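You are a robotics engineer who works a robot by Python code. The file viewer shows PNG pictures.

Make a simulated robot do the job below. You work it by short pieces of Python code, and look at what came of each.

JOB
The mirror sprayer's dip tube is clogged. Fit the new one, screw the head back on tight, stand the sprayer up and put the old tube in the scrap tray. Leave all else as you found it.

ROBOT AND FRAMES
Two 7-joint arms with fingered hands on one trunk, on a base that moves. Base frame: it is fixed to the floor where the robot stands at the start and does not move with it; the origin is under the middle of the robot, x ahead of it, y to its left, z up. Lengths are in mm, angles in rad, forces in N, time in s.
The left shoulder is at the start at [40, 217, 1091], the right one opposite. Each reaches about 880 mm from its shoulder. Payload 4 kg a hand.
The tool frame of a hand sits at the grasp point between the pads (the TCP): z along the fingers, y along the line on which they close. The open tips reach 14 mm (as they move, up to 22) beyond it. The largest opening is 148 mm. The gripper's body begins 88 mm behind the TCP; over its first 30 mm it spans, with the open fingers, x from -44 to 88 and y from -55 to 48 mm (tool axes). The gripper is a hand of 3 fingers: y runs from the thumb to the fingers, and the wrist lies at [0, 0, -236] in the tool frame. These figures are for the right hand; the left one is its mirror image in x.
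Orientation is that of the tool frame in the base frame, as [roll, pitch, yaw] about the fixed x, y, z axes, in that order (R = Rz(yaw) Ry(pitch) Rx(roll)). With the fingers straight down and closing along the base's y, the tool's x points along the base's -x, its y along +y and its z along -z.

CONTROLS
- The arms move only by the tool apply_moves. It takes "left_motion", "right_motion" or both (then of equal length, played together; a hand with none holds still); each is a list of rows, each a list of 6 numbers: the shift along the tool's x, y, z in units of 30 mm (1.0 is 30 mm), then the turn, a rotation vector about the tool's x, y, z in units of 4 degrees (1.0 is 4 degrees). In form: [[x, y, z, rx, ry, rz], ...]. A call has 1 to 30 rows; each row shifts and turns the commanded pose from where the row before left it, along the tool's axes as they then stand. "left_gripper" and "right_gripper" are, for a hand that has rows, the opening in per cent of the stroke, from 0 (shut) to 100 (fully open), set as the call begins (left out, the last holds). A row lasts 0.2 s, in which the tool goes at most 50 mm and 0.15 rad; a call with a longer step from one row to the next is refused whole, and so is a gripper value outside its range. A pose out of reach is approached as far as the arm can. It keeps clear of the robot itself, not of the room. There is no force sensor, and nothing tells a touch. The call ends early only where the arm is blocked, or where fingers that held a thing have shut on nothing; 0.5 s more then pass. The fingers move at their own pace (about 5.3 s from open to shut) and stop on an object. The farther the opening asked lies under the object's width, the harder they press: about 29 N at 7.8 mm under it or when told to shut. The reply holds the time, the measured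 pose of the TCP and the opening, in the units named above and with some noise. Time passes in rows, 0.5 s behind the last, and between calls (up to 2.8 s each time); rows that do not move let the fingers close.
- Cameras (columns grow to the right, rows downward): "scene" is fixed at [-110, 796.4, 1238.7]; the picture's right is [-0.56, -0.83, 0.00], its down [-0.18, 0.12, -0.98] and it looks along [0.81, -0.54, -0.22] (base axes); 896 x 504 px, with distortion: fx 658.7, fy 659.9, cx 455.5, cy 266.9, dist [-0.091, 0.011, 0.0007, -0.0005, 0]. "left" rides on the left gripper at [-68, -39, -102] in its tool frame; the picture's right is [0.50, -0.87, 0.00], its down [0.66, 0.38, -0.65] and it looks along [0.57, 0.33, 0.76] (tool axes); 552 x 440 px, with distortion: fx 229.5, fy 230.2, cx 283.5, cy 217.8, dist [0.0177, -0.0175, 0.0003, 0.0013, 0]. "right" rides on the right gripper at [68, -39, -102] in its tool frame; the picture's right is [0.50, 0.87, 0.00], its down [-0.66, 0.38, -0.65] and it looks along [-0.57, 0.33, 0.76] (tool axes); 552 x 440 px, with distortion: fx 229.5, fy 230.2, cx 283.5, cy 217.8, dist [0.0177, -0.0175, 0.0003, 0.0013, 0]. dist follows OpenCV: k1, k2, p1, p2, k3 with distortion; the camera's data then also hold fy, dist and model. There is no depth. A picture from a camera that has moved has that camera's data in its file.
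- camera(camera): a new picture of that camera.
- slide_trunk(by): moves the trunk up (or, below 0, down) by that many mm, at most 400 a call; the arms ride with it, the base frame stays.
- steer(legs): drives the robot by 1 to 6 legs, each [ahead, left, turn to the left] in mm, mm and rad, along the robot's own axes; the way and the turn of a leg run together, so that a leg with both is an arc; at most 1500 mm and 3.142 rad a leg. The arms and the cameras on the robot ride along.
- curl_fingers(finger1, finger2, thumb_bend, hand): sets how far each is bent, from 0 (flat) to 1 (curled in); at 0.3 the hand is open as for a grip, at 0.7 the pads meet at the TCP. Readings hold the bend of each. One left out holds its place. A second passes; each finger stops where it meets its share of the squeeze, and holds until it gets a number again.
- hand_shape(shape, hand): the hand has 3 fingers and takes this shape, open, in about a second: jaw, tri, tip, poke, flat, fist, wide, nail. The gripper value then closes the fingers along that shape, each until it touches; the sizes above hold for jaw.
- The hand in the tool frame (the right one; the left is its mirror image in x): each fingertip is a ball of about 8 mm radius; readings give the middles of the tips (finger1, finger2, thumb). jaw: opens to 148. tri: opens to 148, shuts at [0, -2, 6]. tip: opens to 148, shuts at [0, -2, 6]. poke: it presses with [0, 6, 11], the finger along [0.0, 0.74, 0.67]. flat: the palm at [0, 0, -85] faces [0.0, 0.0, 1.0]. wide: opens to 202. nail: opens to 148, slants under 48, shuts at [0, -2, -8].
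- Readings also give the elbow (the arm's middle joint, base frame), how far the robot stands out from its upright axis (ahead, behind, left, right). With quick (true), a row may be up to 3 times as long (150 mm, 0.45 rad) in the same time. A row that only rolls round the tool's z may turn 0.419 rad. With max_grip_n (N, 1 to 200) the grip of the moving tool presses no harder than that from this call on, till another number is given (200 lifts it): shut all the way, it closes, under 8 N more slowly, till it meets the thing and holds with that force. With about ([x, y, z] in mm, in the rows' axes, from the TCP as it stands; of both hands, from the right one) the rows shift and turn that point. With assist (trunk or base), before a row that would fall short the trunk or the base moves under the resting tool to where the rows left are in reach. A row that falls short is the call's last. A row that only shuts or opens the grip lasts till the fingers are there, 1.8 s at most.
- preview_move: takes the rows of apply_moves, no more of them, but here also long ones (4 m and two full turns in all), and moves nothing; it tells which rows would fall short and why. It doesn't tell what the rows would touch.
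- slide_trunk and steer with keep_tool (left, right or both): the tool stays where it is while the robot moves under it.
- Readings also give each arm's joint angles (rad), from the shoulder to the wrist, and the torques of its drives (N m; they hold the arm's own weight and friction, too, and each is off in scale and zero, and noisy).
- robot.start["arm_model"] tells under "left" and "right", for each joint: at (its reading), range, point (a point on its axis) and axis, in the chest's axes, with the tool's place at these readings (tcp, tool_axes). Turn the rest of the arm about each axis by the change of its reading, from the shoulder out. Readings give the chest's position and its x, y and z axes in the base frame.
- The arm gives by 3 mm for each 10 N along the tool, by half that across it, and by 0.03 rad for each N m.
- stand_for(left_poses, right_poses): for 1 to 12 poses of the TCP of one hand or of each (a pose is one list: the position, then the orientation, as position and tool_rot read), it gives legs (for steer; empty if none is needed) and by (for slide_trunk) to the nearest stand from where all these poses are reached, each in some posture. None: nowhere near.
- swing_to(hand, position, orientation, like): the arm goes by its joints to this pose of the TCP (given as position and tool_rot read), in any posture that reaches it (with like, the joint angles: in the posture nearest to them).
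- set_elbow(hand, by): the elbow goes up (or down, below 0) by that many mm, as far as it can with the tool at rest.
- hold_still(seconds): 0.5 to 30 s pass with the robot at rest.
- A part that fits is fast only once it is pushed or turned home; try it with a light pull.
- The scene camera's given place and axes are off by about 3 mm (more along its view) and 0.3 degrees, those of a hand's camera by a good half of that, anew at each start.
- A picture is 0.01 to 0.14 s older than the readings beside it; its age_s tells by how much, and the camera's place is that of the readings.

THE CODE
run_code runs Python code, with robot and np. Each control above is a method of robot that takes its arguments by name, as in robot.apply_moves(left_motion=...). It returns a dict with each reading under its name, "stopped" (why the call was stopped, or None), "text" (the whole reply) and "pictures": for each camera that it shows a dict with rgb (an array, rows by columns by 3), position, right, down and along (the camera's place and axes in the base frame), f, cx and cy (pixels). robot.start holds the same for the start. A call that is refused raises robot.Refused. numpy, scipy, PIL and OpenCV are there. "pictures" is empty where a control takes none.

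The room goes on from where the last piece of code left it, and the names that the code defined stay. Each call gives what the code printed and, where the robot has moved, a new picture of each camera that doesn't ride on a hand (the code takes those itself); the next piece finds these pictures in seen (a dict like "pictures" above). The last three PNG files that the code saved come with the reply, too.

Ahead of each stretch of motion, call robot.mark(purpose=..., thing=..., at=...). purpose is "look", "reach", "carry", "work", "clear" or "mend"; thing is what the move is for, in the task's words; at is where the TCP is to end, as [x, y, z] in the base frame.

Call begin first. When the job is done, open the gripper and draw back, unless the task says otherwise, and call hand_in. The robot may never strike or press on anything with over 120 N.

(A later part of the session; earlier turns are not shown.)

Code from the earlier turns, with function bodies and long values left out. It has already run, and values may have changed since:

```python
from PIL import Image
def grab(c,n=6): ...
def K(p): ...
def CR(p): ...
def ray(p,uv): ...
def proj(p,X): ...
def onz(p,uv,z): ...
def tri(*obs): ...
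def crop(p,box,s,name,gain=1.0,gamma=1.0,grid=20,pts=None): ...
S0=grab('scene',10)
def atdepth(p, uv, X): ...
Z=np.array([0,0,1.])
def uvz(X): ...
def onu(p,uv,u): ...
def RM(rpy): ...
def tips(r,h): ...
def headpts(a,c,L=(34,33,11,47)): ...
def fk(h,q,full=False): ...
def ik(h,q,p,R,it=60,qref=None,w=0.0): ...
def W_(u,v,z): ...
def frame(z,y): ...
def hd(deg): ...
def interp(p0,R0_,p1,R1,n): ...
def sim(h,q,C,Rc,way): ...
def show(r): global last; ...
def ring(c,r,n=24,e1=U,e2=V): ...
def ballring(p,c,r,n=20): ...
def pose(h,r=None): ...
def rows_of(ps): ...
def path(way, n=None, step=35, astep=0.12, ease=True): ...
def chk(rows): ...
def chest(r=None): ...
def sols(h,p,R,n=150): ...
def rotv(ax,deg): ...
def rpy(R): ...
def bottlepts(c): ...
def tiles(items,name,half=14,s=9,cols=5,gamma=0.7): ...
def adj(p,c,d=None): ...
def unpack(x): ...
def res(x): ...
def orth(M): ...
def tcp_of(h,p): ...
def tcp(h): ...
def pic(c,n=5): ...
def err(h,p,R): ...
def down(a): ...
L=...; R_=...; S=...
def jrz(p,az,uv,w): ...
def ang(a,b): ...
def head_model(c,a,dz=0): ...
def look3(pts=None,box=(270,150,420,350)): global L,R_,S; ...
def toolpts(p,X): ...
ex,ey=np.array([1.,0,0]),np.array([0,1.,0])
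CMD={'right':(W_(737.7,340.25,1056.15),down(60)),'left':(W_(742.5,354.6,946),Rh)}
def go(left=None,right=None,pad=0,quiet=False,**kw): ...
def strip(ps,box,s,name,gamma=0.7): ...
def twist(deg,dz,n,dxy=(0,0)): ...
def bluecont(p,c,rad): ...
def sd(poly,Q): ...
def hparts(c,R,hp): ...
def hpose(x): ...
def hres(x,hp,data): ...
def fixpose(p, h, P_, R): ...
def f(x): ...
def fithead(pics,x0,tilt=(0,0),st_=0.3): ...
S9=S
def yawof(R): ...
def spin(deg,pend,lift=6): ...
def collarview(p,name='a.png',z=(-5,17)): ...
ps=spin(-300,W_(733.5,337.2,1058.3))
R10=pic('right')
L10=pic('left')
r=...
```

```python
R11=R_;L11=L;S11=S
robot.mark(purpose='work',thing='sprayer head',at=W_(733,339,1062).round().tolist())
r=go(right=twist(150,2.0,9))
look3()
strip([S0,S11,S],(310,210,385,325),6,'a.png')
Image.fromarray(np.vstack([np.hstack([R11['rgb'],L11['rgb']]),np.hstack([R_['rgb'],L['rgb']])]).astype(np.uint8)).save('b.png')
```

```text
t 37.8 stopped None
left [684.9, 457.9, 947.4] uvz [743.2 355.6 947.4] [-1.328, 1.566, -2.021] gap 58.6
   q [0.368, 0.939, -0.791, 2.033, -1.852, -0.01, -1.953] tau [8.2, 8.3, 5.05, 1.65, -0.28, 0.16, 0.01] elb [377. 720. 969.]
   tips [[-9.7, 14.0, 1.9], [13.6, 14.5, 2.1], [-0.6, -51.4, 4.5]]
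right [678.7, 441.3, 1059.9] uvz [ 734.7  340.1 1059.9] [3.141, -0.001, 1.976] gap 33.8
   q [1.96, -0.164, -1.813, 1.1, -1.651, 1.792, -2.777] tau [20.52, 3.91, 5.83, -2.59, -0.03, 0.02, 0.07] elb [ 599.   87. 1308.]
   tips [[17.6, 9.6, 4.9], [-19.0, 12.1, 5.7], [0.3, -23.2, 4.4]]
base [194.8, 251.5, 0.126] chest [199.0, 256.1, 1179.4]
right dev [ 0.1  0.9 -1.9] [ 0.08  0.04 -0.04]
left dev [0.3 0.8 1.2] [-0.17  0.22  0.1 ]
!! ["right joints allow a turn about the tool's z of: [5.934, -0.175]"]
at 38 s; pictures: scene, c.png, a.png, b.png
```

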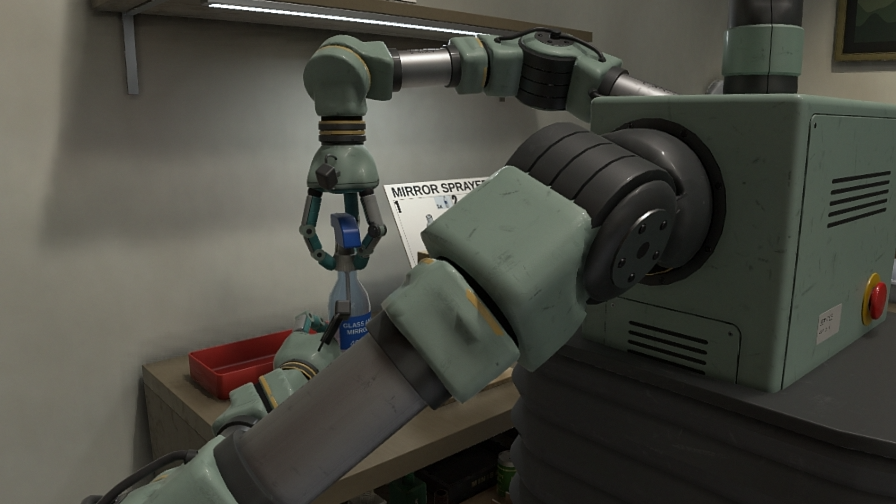

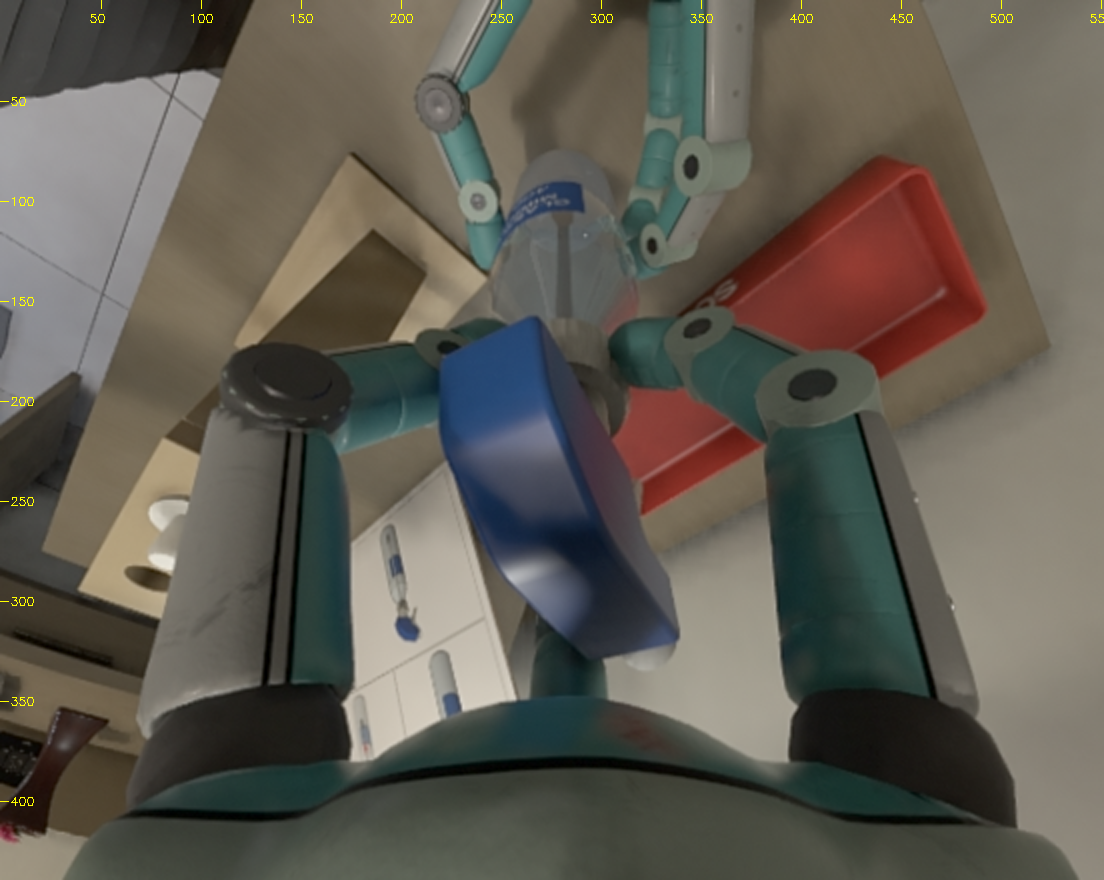

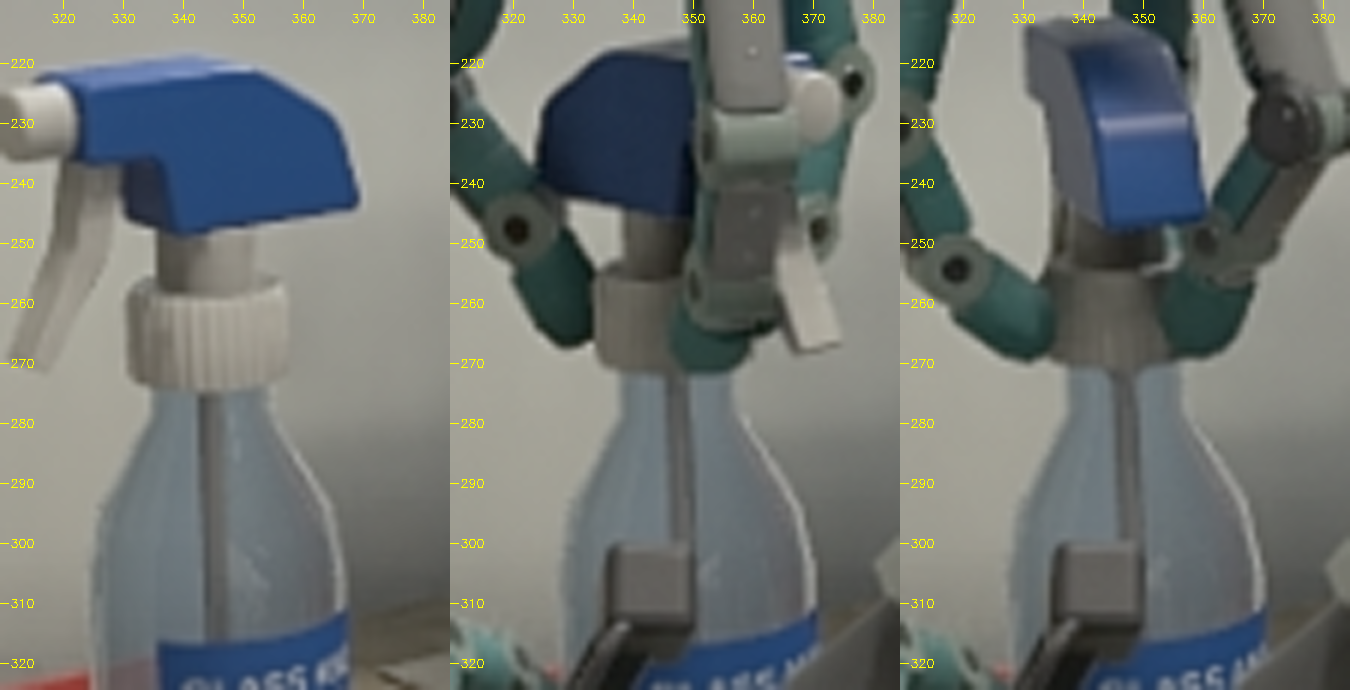

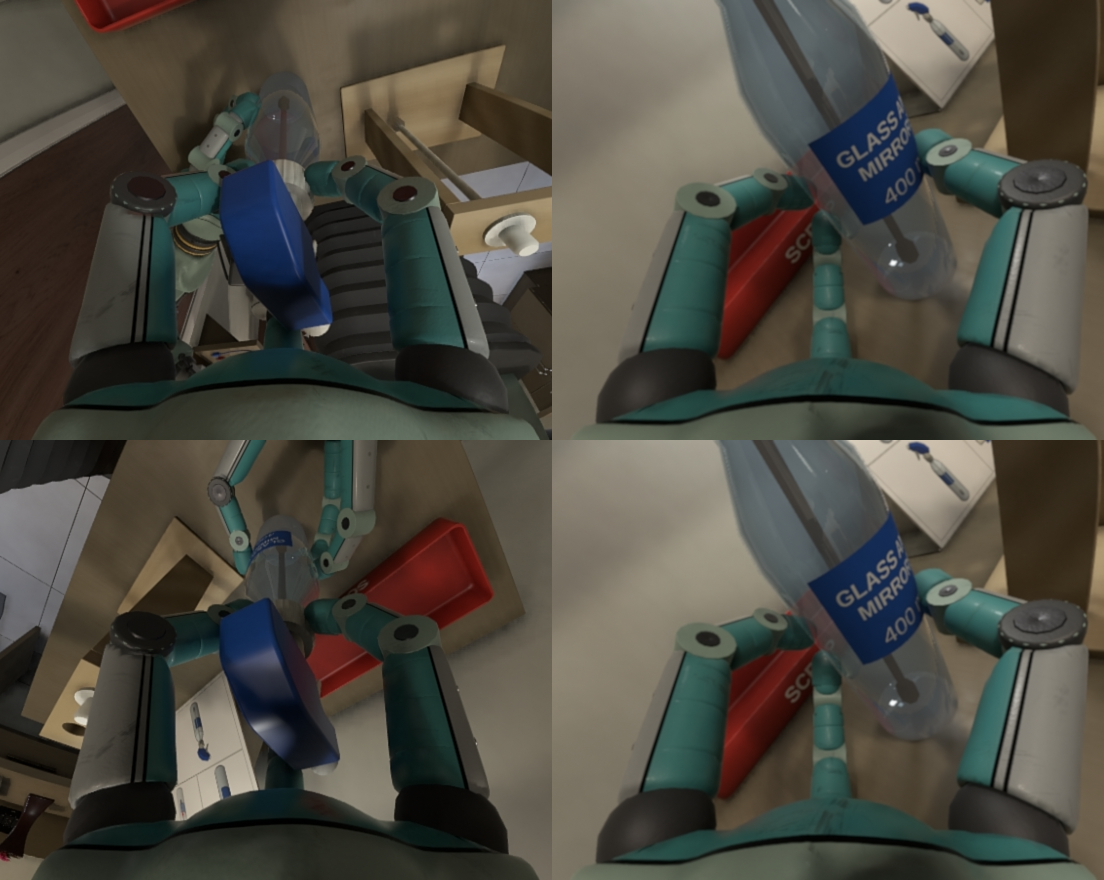

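```python
R12=R_;L12=L;S12=S
OFF=CMD['right']
robot.mark(purpose='work',thing='sprayer head',at=(OFF[0]+Z*3).round().tolist())
r=go(right=twist(0,3,2))
look3()
strip([S0,S12,S],(310,210,385,325),6,'a.png')
Image.fromarray(np.vstack([np.hstack([R12['rgb'],L12['rgb']]),np.hstack([R_['rgb'],L['rgb']])]).astype(np.uint8)).save('b.png')
```

```text
t 38.6 stopped None
left [684.0, 457.2, 947.6] uvz [742.2 355.1 947.6] [-1.028, 1.566, -1.721] gap 58.6
   q [0.368, 0.939, -0.789, 2.035, -1.85, -0.01, -1.951] tau [7.89, 8.98, 3.58, 1.05, -0.27, 0.48, 0.04] elb [377. 720. 969.]
   tips [[-9.7, 14.0, 1.9], [13.6, 14.5, 2.1], [-0.6, -51.4, 4.5]]
right [678.4, 440.7, 1061.3] uvz [ 734.3  339.5 1061.3] [3.14, 0.0, 1.971] gap 33.8
   q [1.962, -0.166, -1.813, 1.093, -1.649, 1.796, -2.78] tau [22.04, 3.06, 5.86, -3.04, 0.04, 0.14, 0.05] elb [ 600.   91. 1308.]
   tips [[17.5, 10.4, 4.8], [-19.0, 12.1, 5.7], [0.3, -23.2, 4.4]]
base [194.9, 251.5, 0.126] chest [199.0, 256.1, 1179.4]
right dev [ 0.4  0.4 -3.1] [ 0.01 -0.08 -0.25]
left dev [-0.   0.4  1.4] [-0.31  0.05  0.09]
!! ["right joints allow a turn about the tool's z of: [5.934, -0.175]"]
at 39 s; pictures: scene, c.png, a.png, b.png
```

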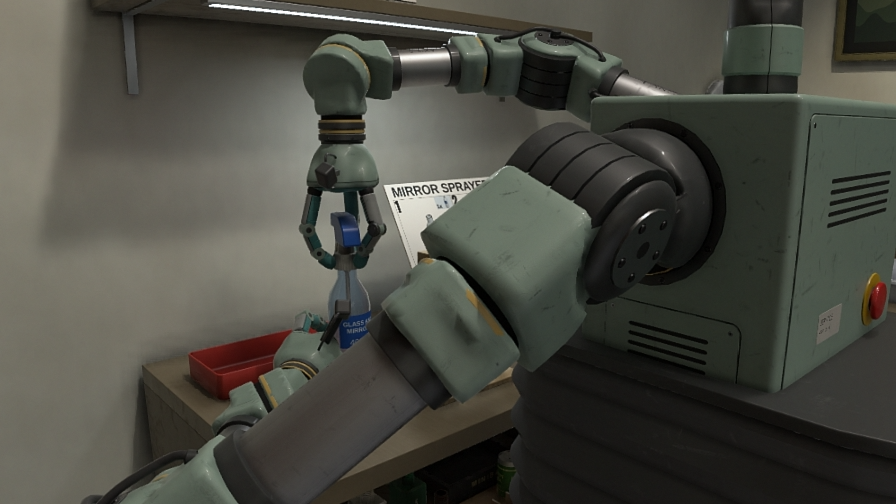

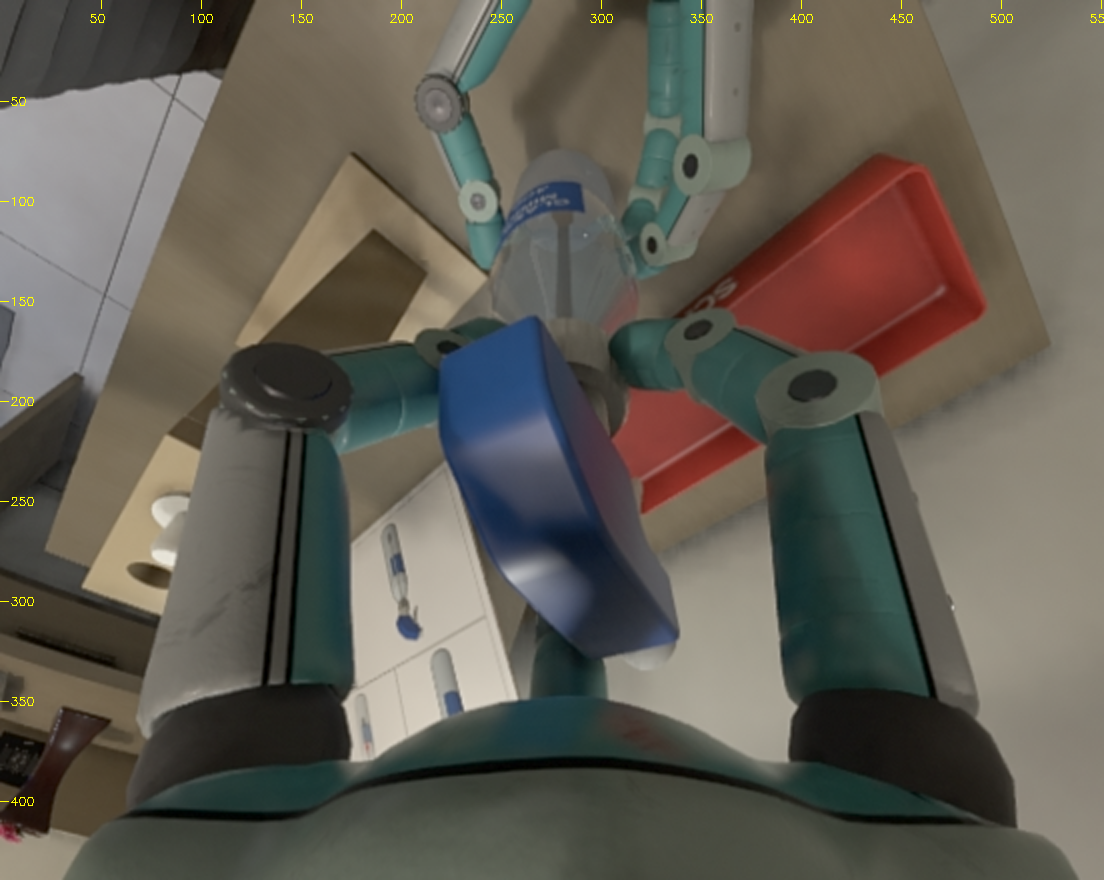

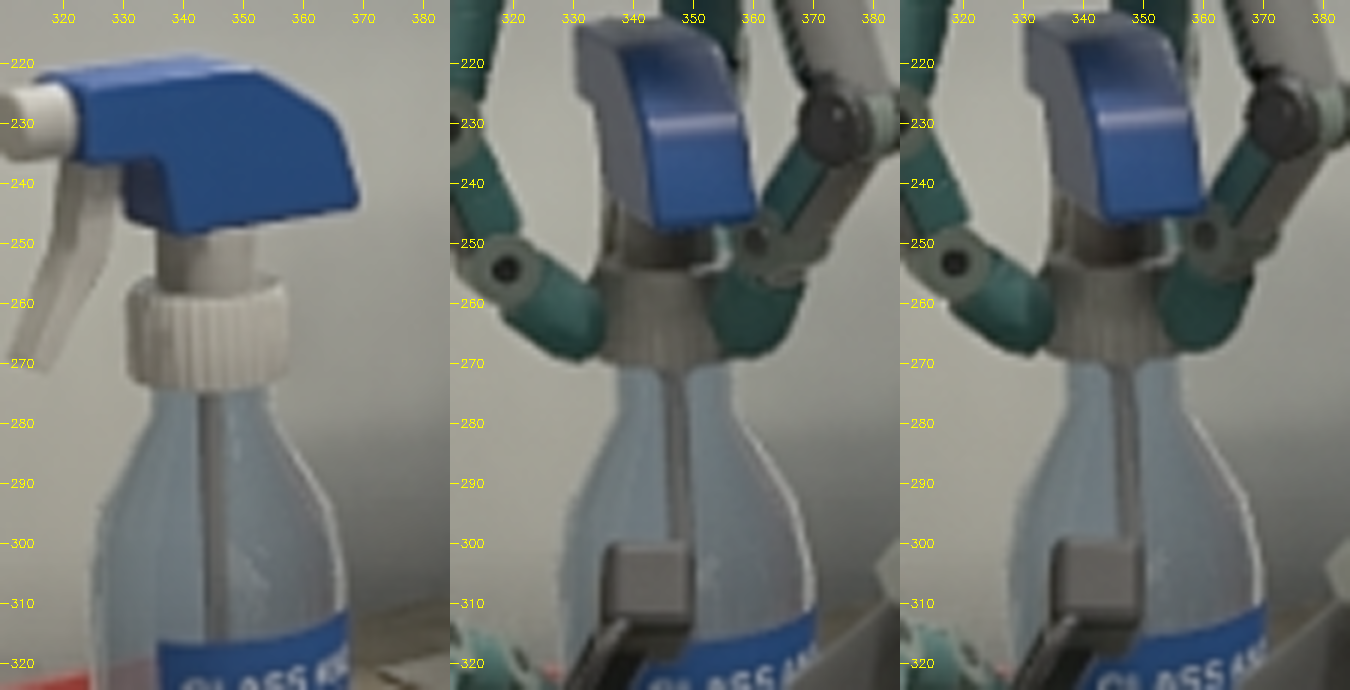

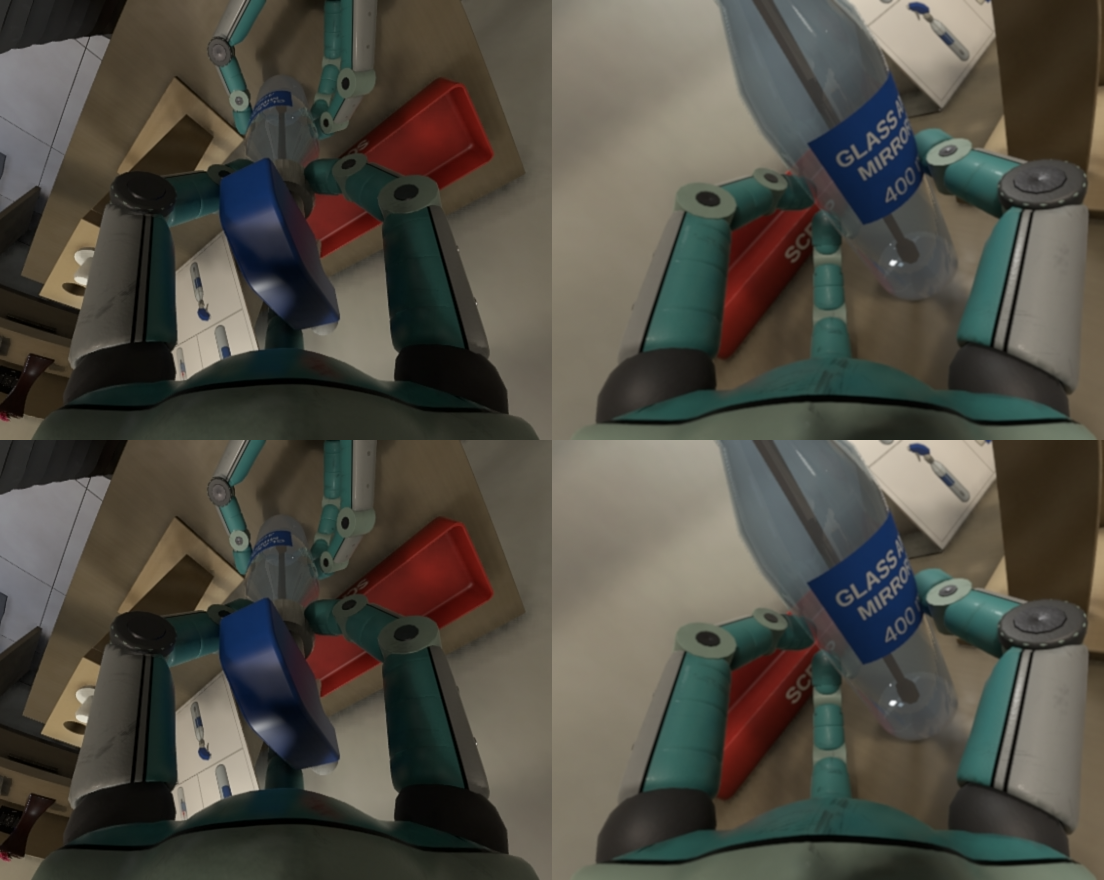

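```python
robot.mark(purpose='reach',thing='sprayer head',at=W_(733,339,1061).round().tolist())
r=go(right=twist(0,-3.5,1),pad=3,right_gripper=80)
S13=pic('scene');R13=pic('right')
x=fithead([R13,S13],[733,338,1056,-19])
if r['right_finger_gap']>112:
    ps=spin(-304,W_(733.0,339.0,1060.3)); r=go(right=ps)
look3()
x=fithead([R_,S],[733,338,1056,-19])
collarview(R13,'b.png');collarview(R_,'c.png')
```

```text
t 39.9 stopped None
left [683.8, 457.3, 946.4] uvz [742.  355.2 946.4] [-1.7, 1.566, -2.396] gap 58.6
   q [0.374, 0.941, -0.799, 2.033, -1.852, -0.014, -1.951] tau [9.09, 9.3, 5.41, 1.83, -0.17, -0.26, 0.13] elb [381. 721. 970.]
   tips [[-9.7, 14.0, 1.9], [13.6, 14.5, 2.1], [-0.6, -51.4, 4.5]]
right [678.7, 439.8, 1060.5] uvz [ 734.4  338.6 1060.5] [3.14, 0.0, 1.973] gap 106.8
   q [1.962, -0.164, -1.813, 1.098, -1.649, 1.796, -2.779] tau [17.85, 2.42, 4.79, -1.51, 0.07, -0.07, 0.11] elb [ 598.   90. 1310.]
   tips [[55.2, 31.8, 6.1], [-54.1, 32.3, 6.7], [-0.1, -64.5, 6.3]]
base [194.9, 251.5, 0.126] chest [198.7, 255.9, 1179.4]
right dev [ 0.1 -1.4 -0.1] [-0.   -0.08 -0.2 ]
left dev [0.  0.3 0.1] [-0.12  0.17 -0.11]
!! ["right joints allow a turn about the tool's z of: [5.934, -0.175]"]
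head [ 728.92  328.43 1053.73  -28.77   -5.39    3.38] med 0.42
head [ 728.68  328.4  1053.77  -28.8    -5.54    3.61] med 0.44
at 40 s; pictures: scene, a.png, b.png, c.png
```

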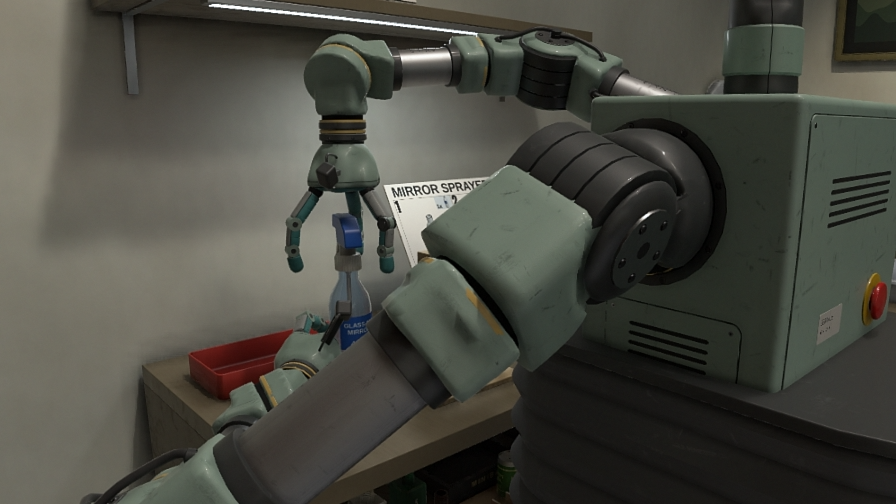

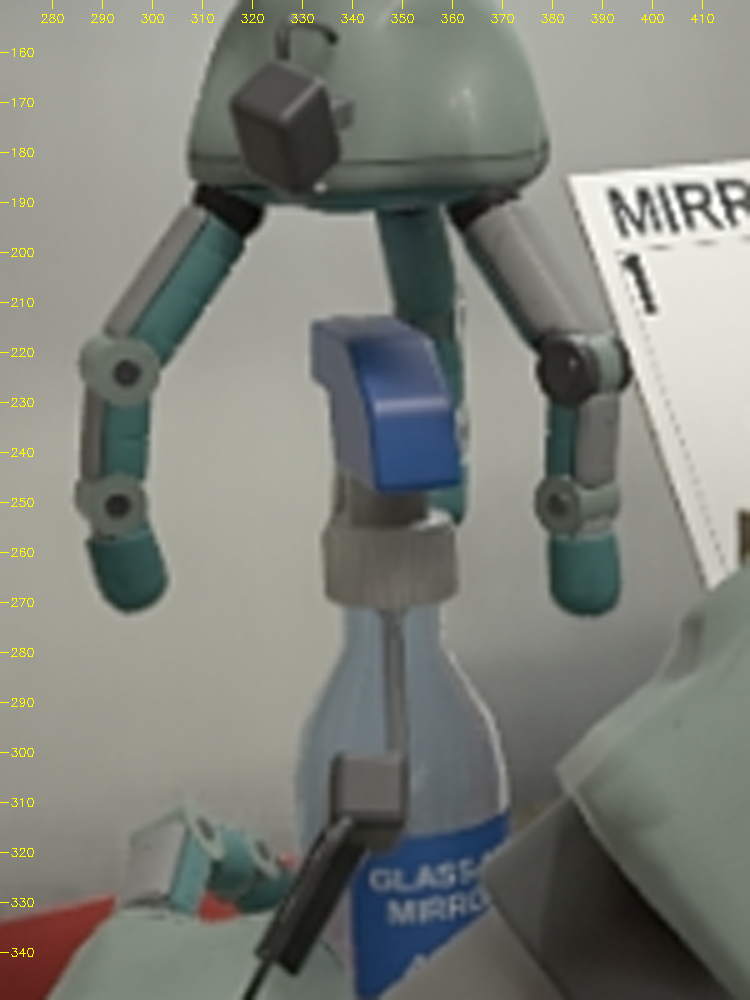

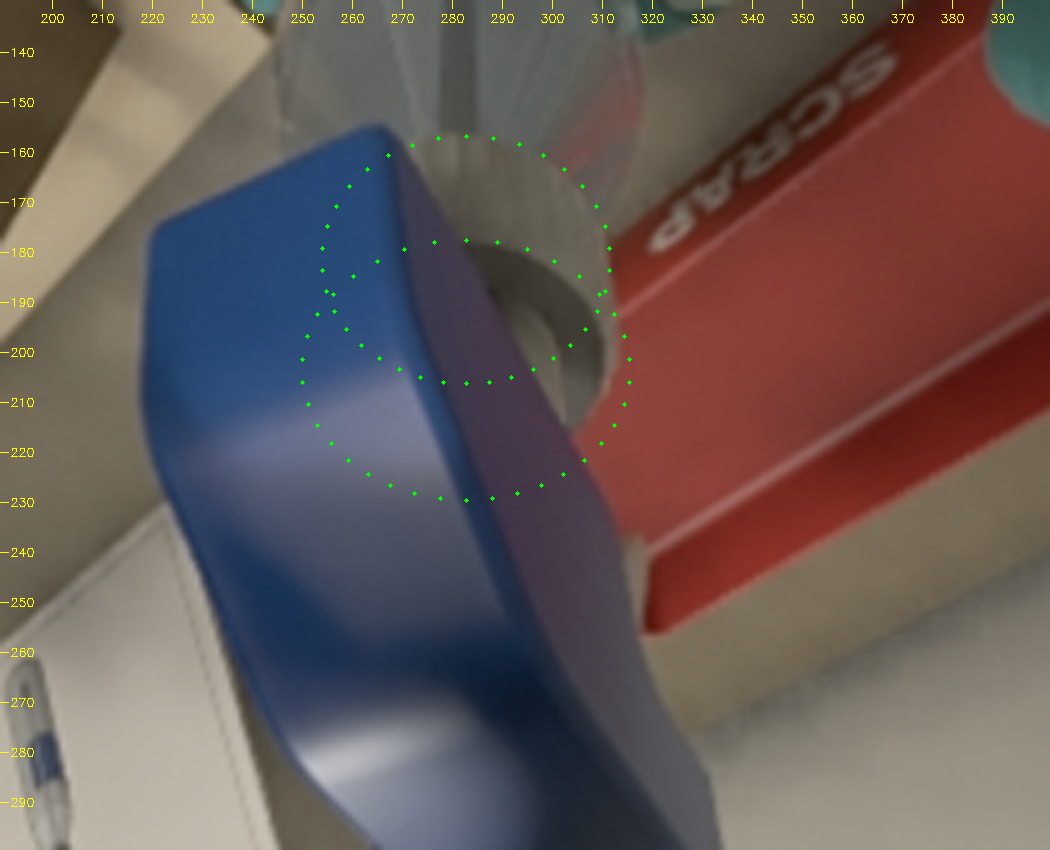

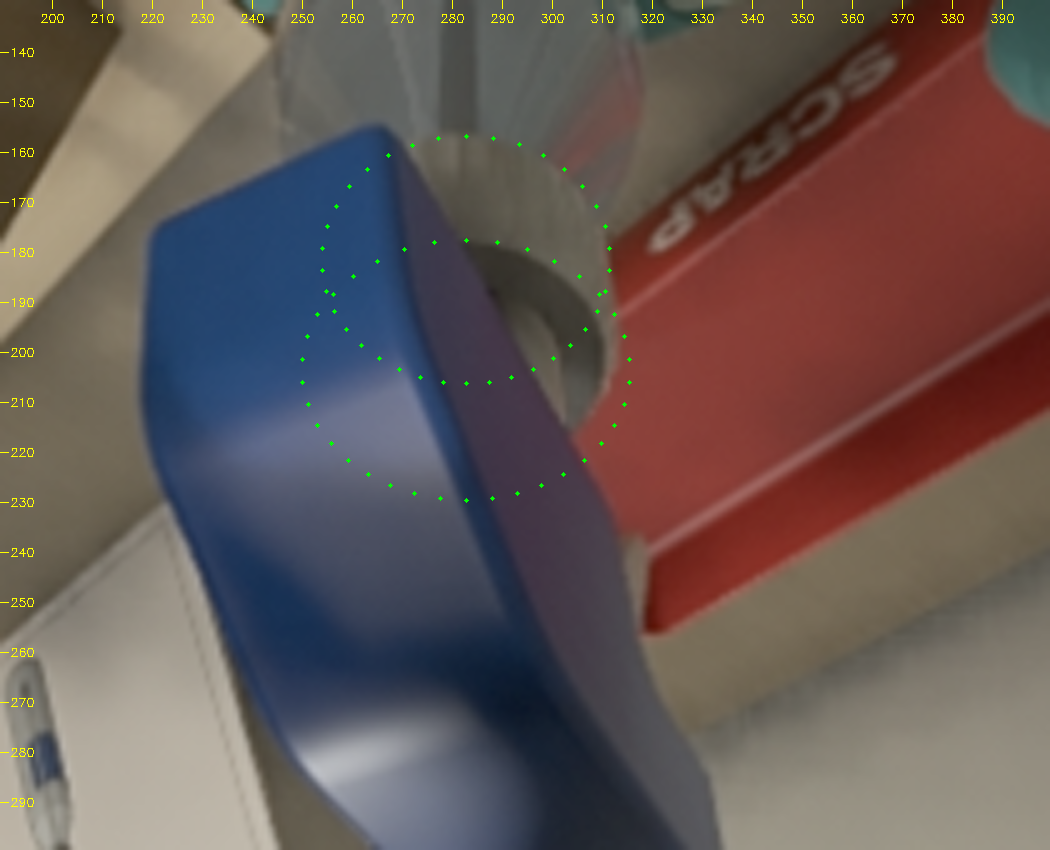

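```python
a_,b_=uvz(onz(R13,(266.5,153.7),1080.4)),uvz(onz(R13,(219.5,175.3),1080.4)); print(a_,b_,np.degrees(np.arctan2(*(a_-b_)[1::-1]))-90)
c_=uvz(onz(R13,(304,216),1080.4)); print(np.degrees(np.arctan2(*(c_-a_)[1::-1])))
ps=spin(-304,W_(733.0,339.0,1060.5)); r=go(right=ps)
look3()
collarview(R_,'c.png')
```

```text
[ 703.602  358.287 1080.4  ] [ 696.16  337.47 1080.4 ] -19.6703692040235
-17.8543959180917
t 43.5 stopped None
left [683.9, 457.4, 946.4] uvz [742.1 355.3 946.4] [-1.73, 1.568, -2.426] gap 58.6
   q [0.374, 0.942, -0.801, 2.033, -1.85, -0.016, -1.951] tau [8.9, 8.72, 5.82, 2.23, -0.17, -0.29, 0.13] elb [382. 721. 973.]
   tips [[-9.7, 14.0, 1.9], [13.6, 14.5, 2.1], [-0.6, -51.4, 4.5]]
right [676.5, 438.7, 1062.3] uvz [ 732.1  337.8 1062.3] [-3.141, -0.002, 2.952] gap 118.2
   q [1.819, -0.148, -1.557, 1.1, -2.026, 2.039, 2.468] tau [18.32, 0.71, 5.51, -0.85, -0.03, -0.01, 0.18] elb [ 612.   86. 1270.]
   tips [[58.0, 33.0, 5.9], [-57.7, 33.5, 5.5], [0.0, -66.1, 5.9]]
base [194.9, 251.5, 0.126] chest [198.9, 255.9, 1179.6]
right dev [ 0.  -0.5  1.3] [ 0.04  0.09 -0.04]
left dev [0.1 0.3 0.1] [-0.08  0.13 -0.11]
!! ["right joints allow a turn about the tool's z of: [0.873, -5.411]"]
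at 43 s; pictures: scene, a.png, b.png, c.png
```

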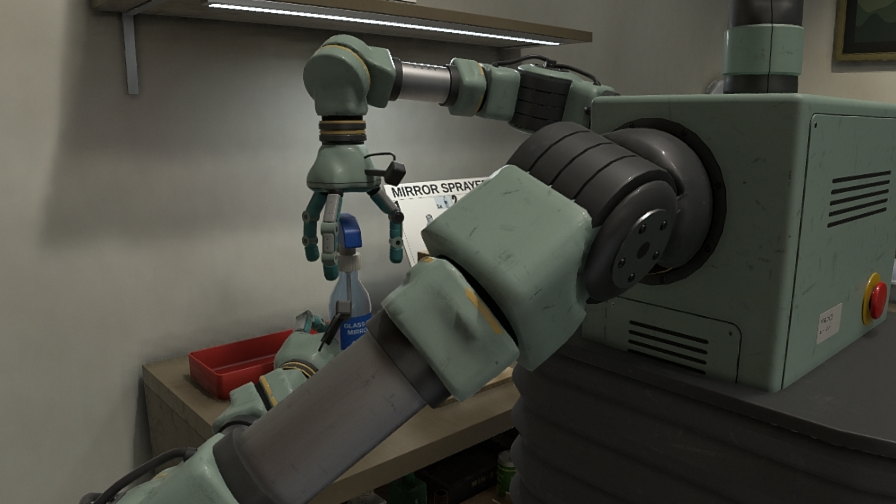

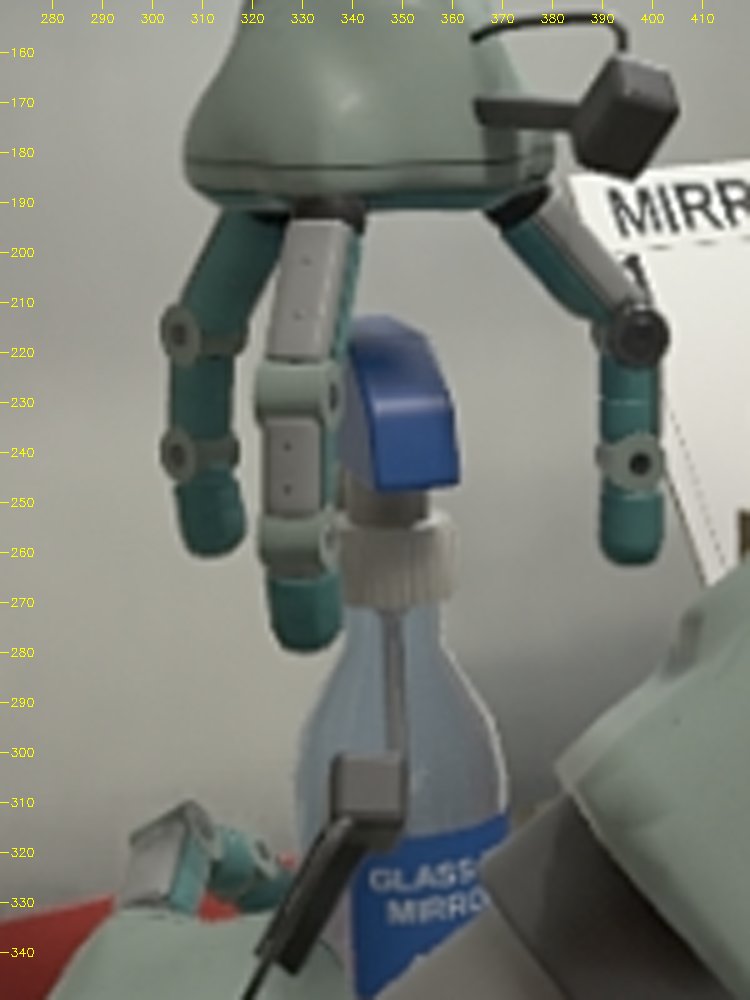

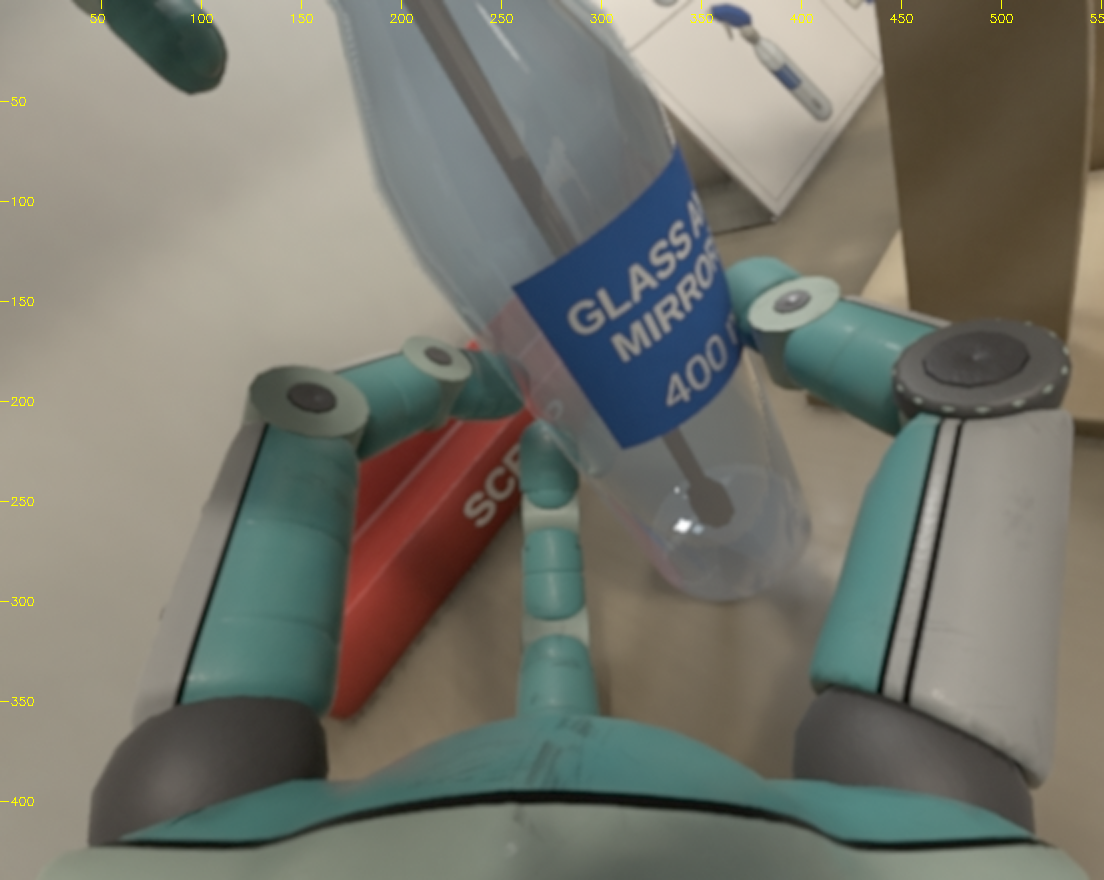

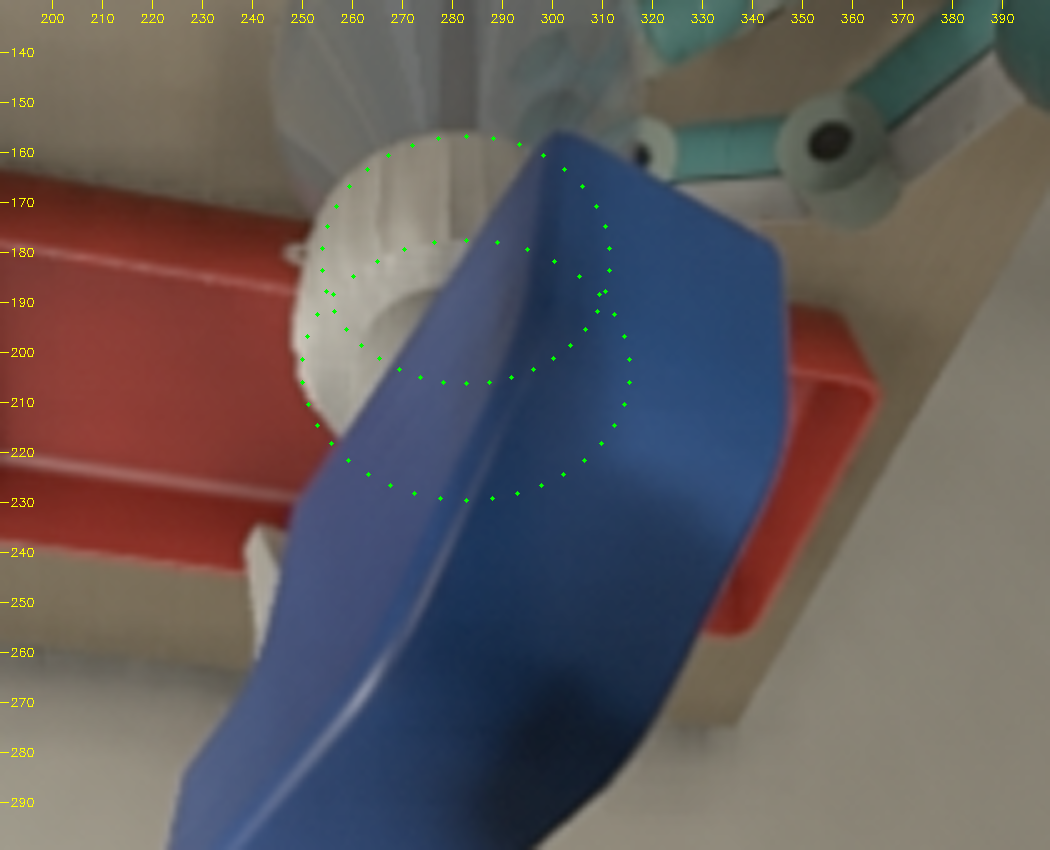

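```python
R14=R_;S14=S;L14=L
r=go(right=[CMD['right']]*2,pad=6,right_gripper=0)
R15=pic('right');L15=pic('left')
if 30<r['right_finger_gap']<37.5:
    robot.mark(purpose='work',thing='sprayer head',at=W_(733,339,1064).round().tolist())
    r=go(right=twist(150,3.0,9))
look3()
strip([S0,S14,S],(310,210,385,325),6,'a.png')
Image.fromarray(np.vstack([np.hstack([R15['rgb'],L15['rgb']]),np.hstack([R_['rgb'],L['rgb']])]).astype(np.uint8)).save('b.png')
```

```text
t 48.4 stopped None
left [683.7, 457.3, 946.5] uvz [741.9 355.2 946.5] [-1.602, 1.571, -2.297] gap 58.6
   q [0.375, 0.942, -0.805, 2.033, -1.85, -0.019, -1.951] tau [9.29, 8.2, 5.91, 1.74, -0.1, -0.35, 0.22] elb [382. 721. 973.]
   tips [[-9.7, 14.0, 1.9], [13.6, 14.5, 2.1], [-0.6, -51.4, 4.5]]
right [677.0, 440.7, 1060.4] uvz [ 732.9  339.7 1060.4] [3.14, 0.0, 2.956] gap 31.6
   q [1.817, -0.147, -1.557, 1.101, -2.026, 2.037, 2.466] tau [19.73, 1.68, 5.99, -1.04, 0.11, 0.21, 0.16] elb [ 612.   86. 1270.]
   tips [[18.1, 10.9, 5.6], [-16.9, 11.0, 5.2], [-0.6, -25.3, 4.6]]
base [194.9, 251.5, 0.126] chest [199.0, 256.1, 1179.6]
right dev [ 0.3  0.7 -1.1] [ 0.03 -0.01  0.16]
left dev [-0.1  0.2  0.3] [-0.01  0.   -0.11]
!! ["right joints allow a turn about the tool's z of: [0.873, -5.411]"]
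t 50.7 stopped None
left [685.4, 457.3, 946.1] uvz [743.6 355.  946.1] [-1.713, 1.568, -2.408] gap 57.2
   q [0.372, 0.941, -0.796, 2.033, -1.852, -0.01, -1.953] tau [9.59, 8.19, 5.1, 2.39, -0.18, -0.14, 0.12] elb [377. 719. 969.]
   tips [[-4.7, 16.1, 0.5], [9.3, 16.6, -0.4], [1.0, -49.8, 6.8]]
right [678.1, 438.2, 1063.2] uvz [ 733.6  337.1 1063.2] [-3.139, 0.001, -0.708] gap 31.8
   q [1.915, -0.14, -1.714, 1.117, -1.784, 1.878, -0.103] tau [18.7, 2.4, 5.17, -1.88, -0.18, -0.11, 0.16] elb [ 607.   81. 1298.]
   tips [[18.1, 10.9, 5.6], [-17.3, 10.2, 4.2], [-0.2, -23.6, 5.0]]
base [194.9, 251.5, 0.126] chest [198.7, 254.7, 1178.1]
right dev [ 0.4 -0.6 -0.5] [ 0.14 -0.07  0.29]
left dev [ 1.   0.4 -0.2] [-0.09  0.13 -0.06]
!! ["right joints allow a turn about the tool's z of: [3.491, -2.793]"]
at 51 s; pictures: scene, c.png, a.png, b.png
```

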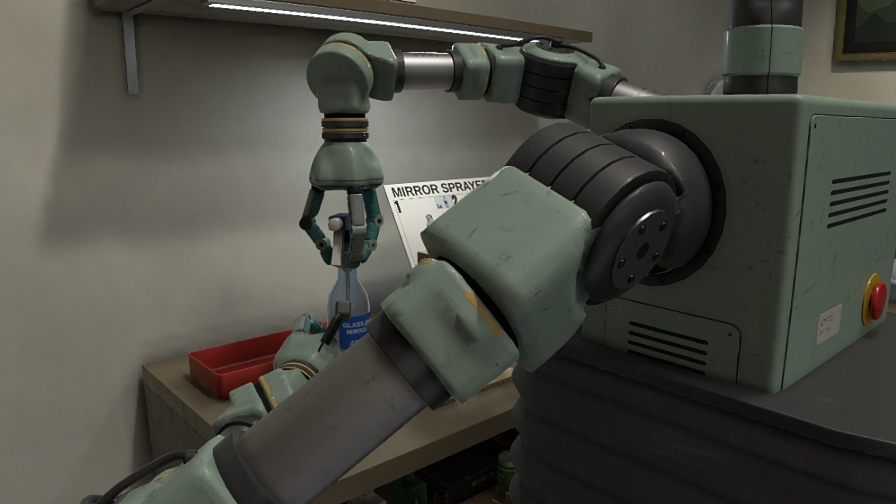

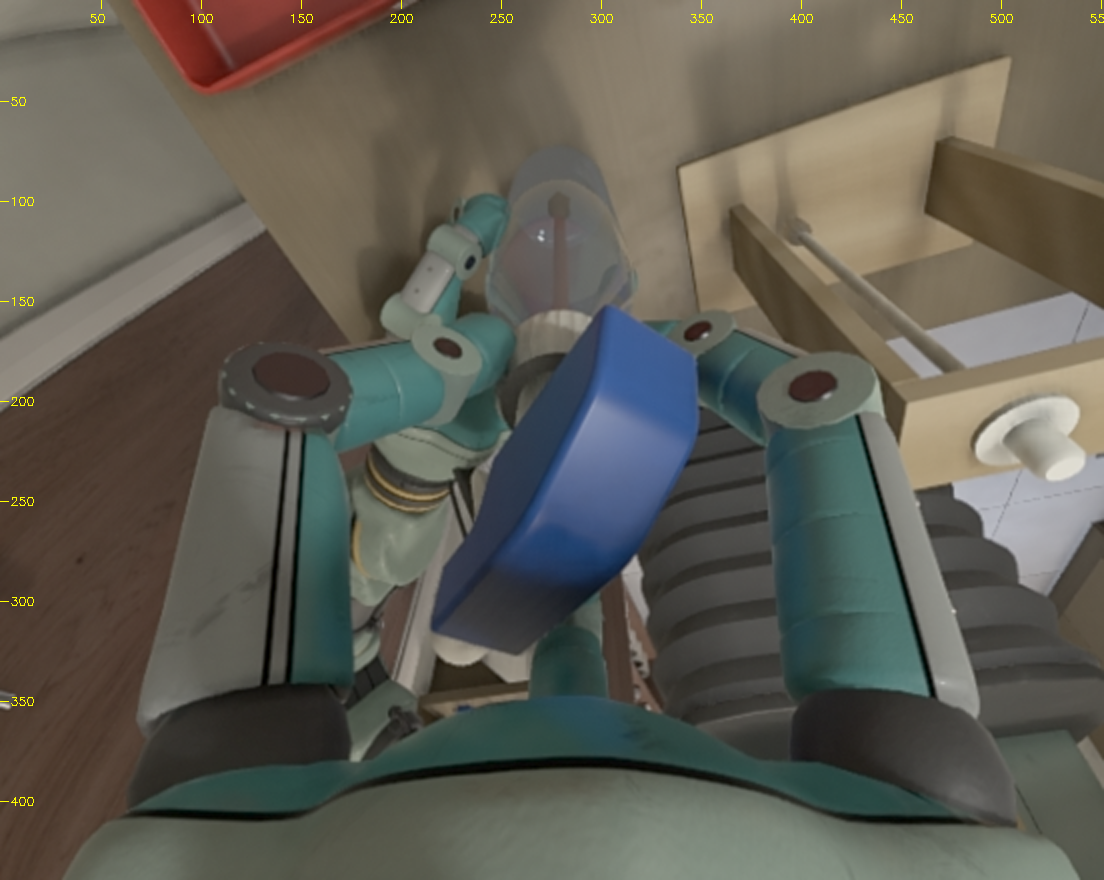

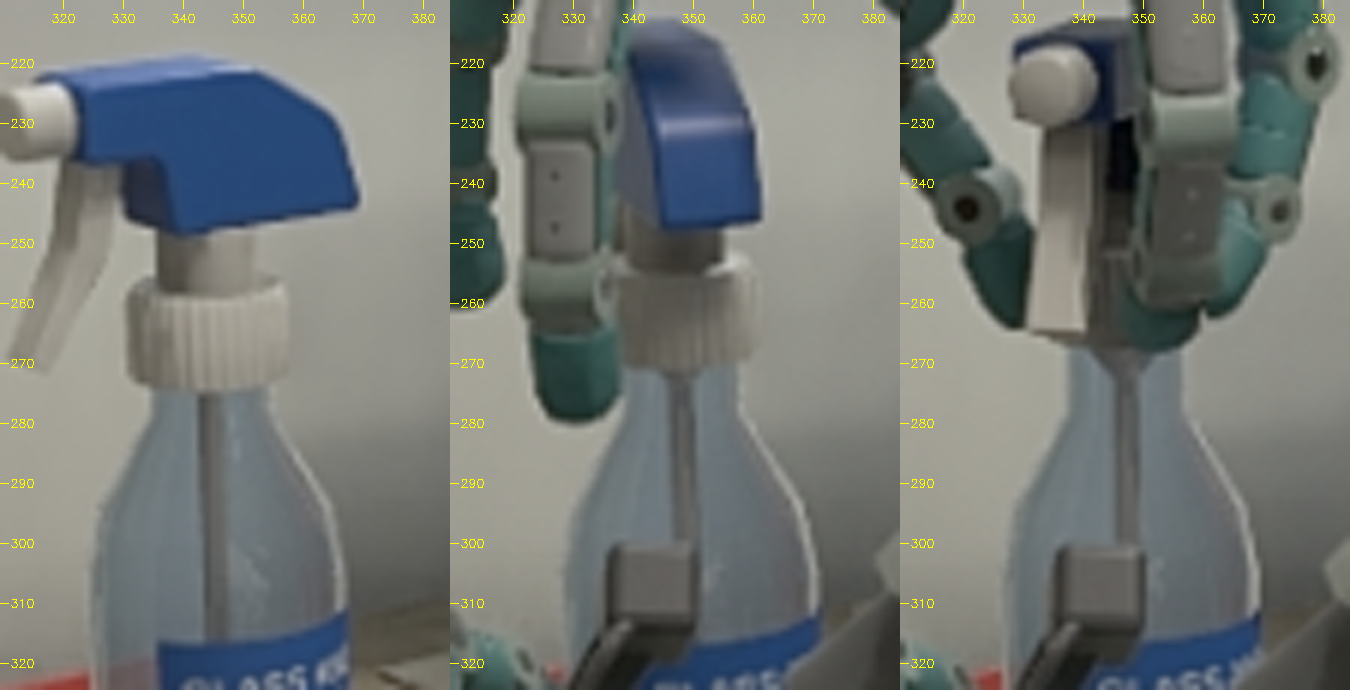

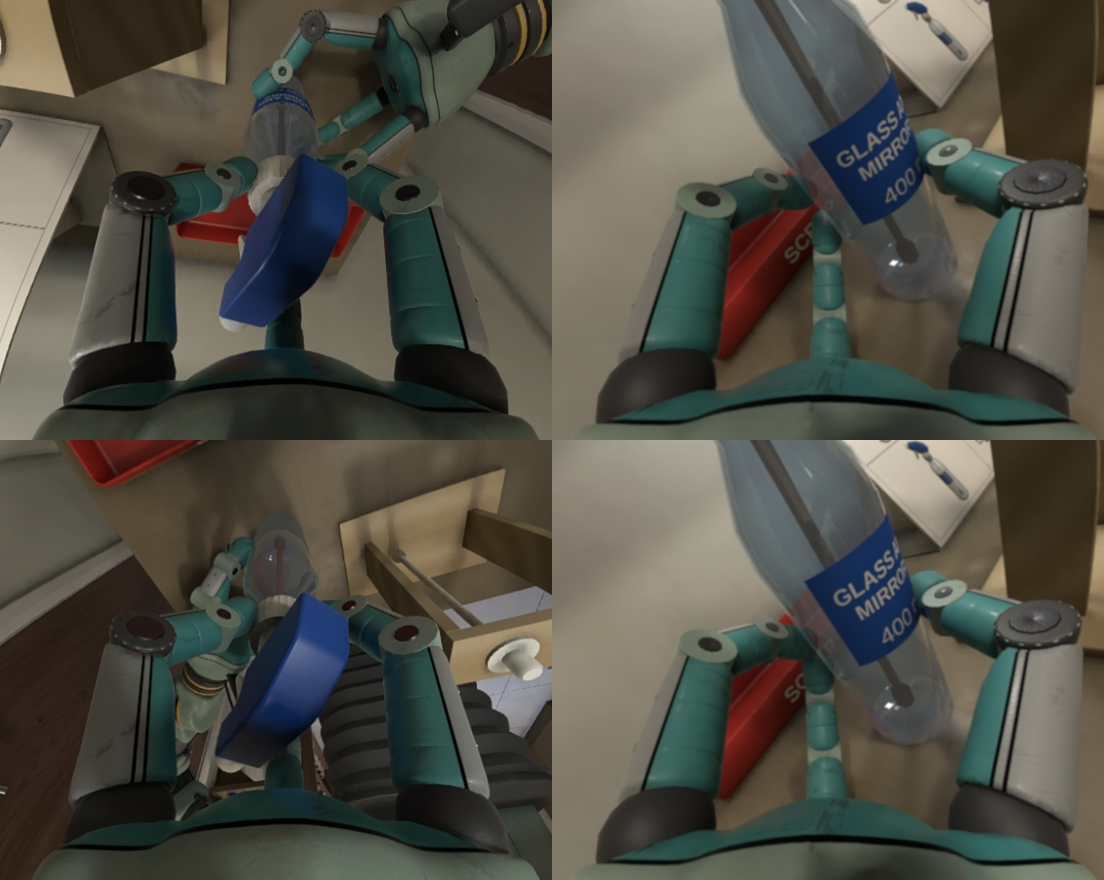

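```python
R16=R_;S16=S;L16=L; OFF=CMD['right']
robot.mark(purpose='carry',thing='sprayer head',at=(OFF[0]+Z*55).round().tolist())
r=go(right=twist(0,7,2))
if r['left_joint torques'][5]<0.35:
    r=go(right=twist(0,48,5))
look3()
strip([S0,S16,S],(310,190,385,325),6,'a.png')
```

```text
t 51.7 stopped None
left [684.6, 457.3, 946.5] uvz [742.8 355.1 946.5] [-1.713, 1.567, -2.408] gap 56.9
   q [0.372, 0.941, -0.798, 2.035, -1.85, -0.012, -1.953] tau [10.29, 8.85, 5.57, 2.33, -0.14, -0.57, 0.18] elb [377. 719. 969.]
   tips [[-4.7, 16.1, 0.5], [8.4, 16.7, -0.3], [1.0, -49.8, 6.8]]
right [676.4, 437.7, 1070.9] uvz [ 731.9  336.8 1070.9] [-3.137, 0.004, -0.709] gap 31.7
   q [1.925, -0.143, -1.71, 1.11, -1.778, 1.888, -0.11] tau [19.26, 2.94, 4.94, -1.49, -0.01, 0.08, 0.08] elb [ 601.   81. 1302.]
   tips [[18.3, 9.9, 5.1], [-15.1, 9.9, 4.7], [0.1, -25.2, 4.8]]
base [194.8, 251.5, 0.126] chest [198.7, 254.6, 1178.1]
right dev [-1.3 -0.  -0.4] [ 0.31 -0.03  0.18]
left dev [0.3 0.2 0. ] [-0.11  0.16 -0.09]
!! ["right joints allow a turn about the tool's z of: [3.491, -2.793]"]
t 53.1 stopped None
left [684.6, 457.5, 946.6] uvz [742.8 355.3 946.6] [-1.572, 1.568, -2.269] gap 56.5
   q [0.372, 0.941, -0.798, 2.033, -1.852, -0.012, -1.953] tau [10.06, 7.89, 6.17, 2.44, -0.19, -0.53, 0.12] elb [377. 719. 969.]
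   tips [[-4.6, 15.9, -1.4], [8.4, 16.7, -0.3], [-0.6, -48.6, 6.0]]
right [678.6, 438.8, 1118.1] uvz [ 734.2  337.6 1118.1] [-3.137, 0.004, -0.709] gap 32.6
   q [2.012, -0.169, -1.716, 1.009, -1.738, 1.977, -0.22] tau [18.84, 3.07, 4.27, -2.37, 0.03, 0.08, 0.04] elb [ 588.   95. 1328.]
   tips [[18.3, 9.9, 5.1], [-15.7, 10.2, 4.9], [0.1, -25.2, 4.8]]
base [194.9, 251.5, 0.126] chest [198.5, 254.7, 1178.1]
right dev [ 1.1  0.5 -1. ] [0.29 0.   0.2 ]
left dev [0.4 0.4 0.1] [-0.1   0.1  -0.14]
!! ["right joints allow a turn about the tool's z of: [3.316, -2.618]"]
at 53 s; pictures: scene, b.png, c.png, a.png
```

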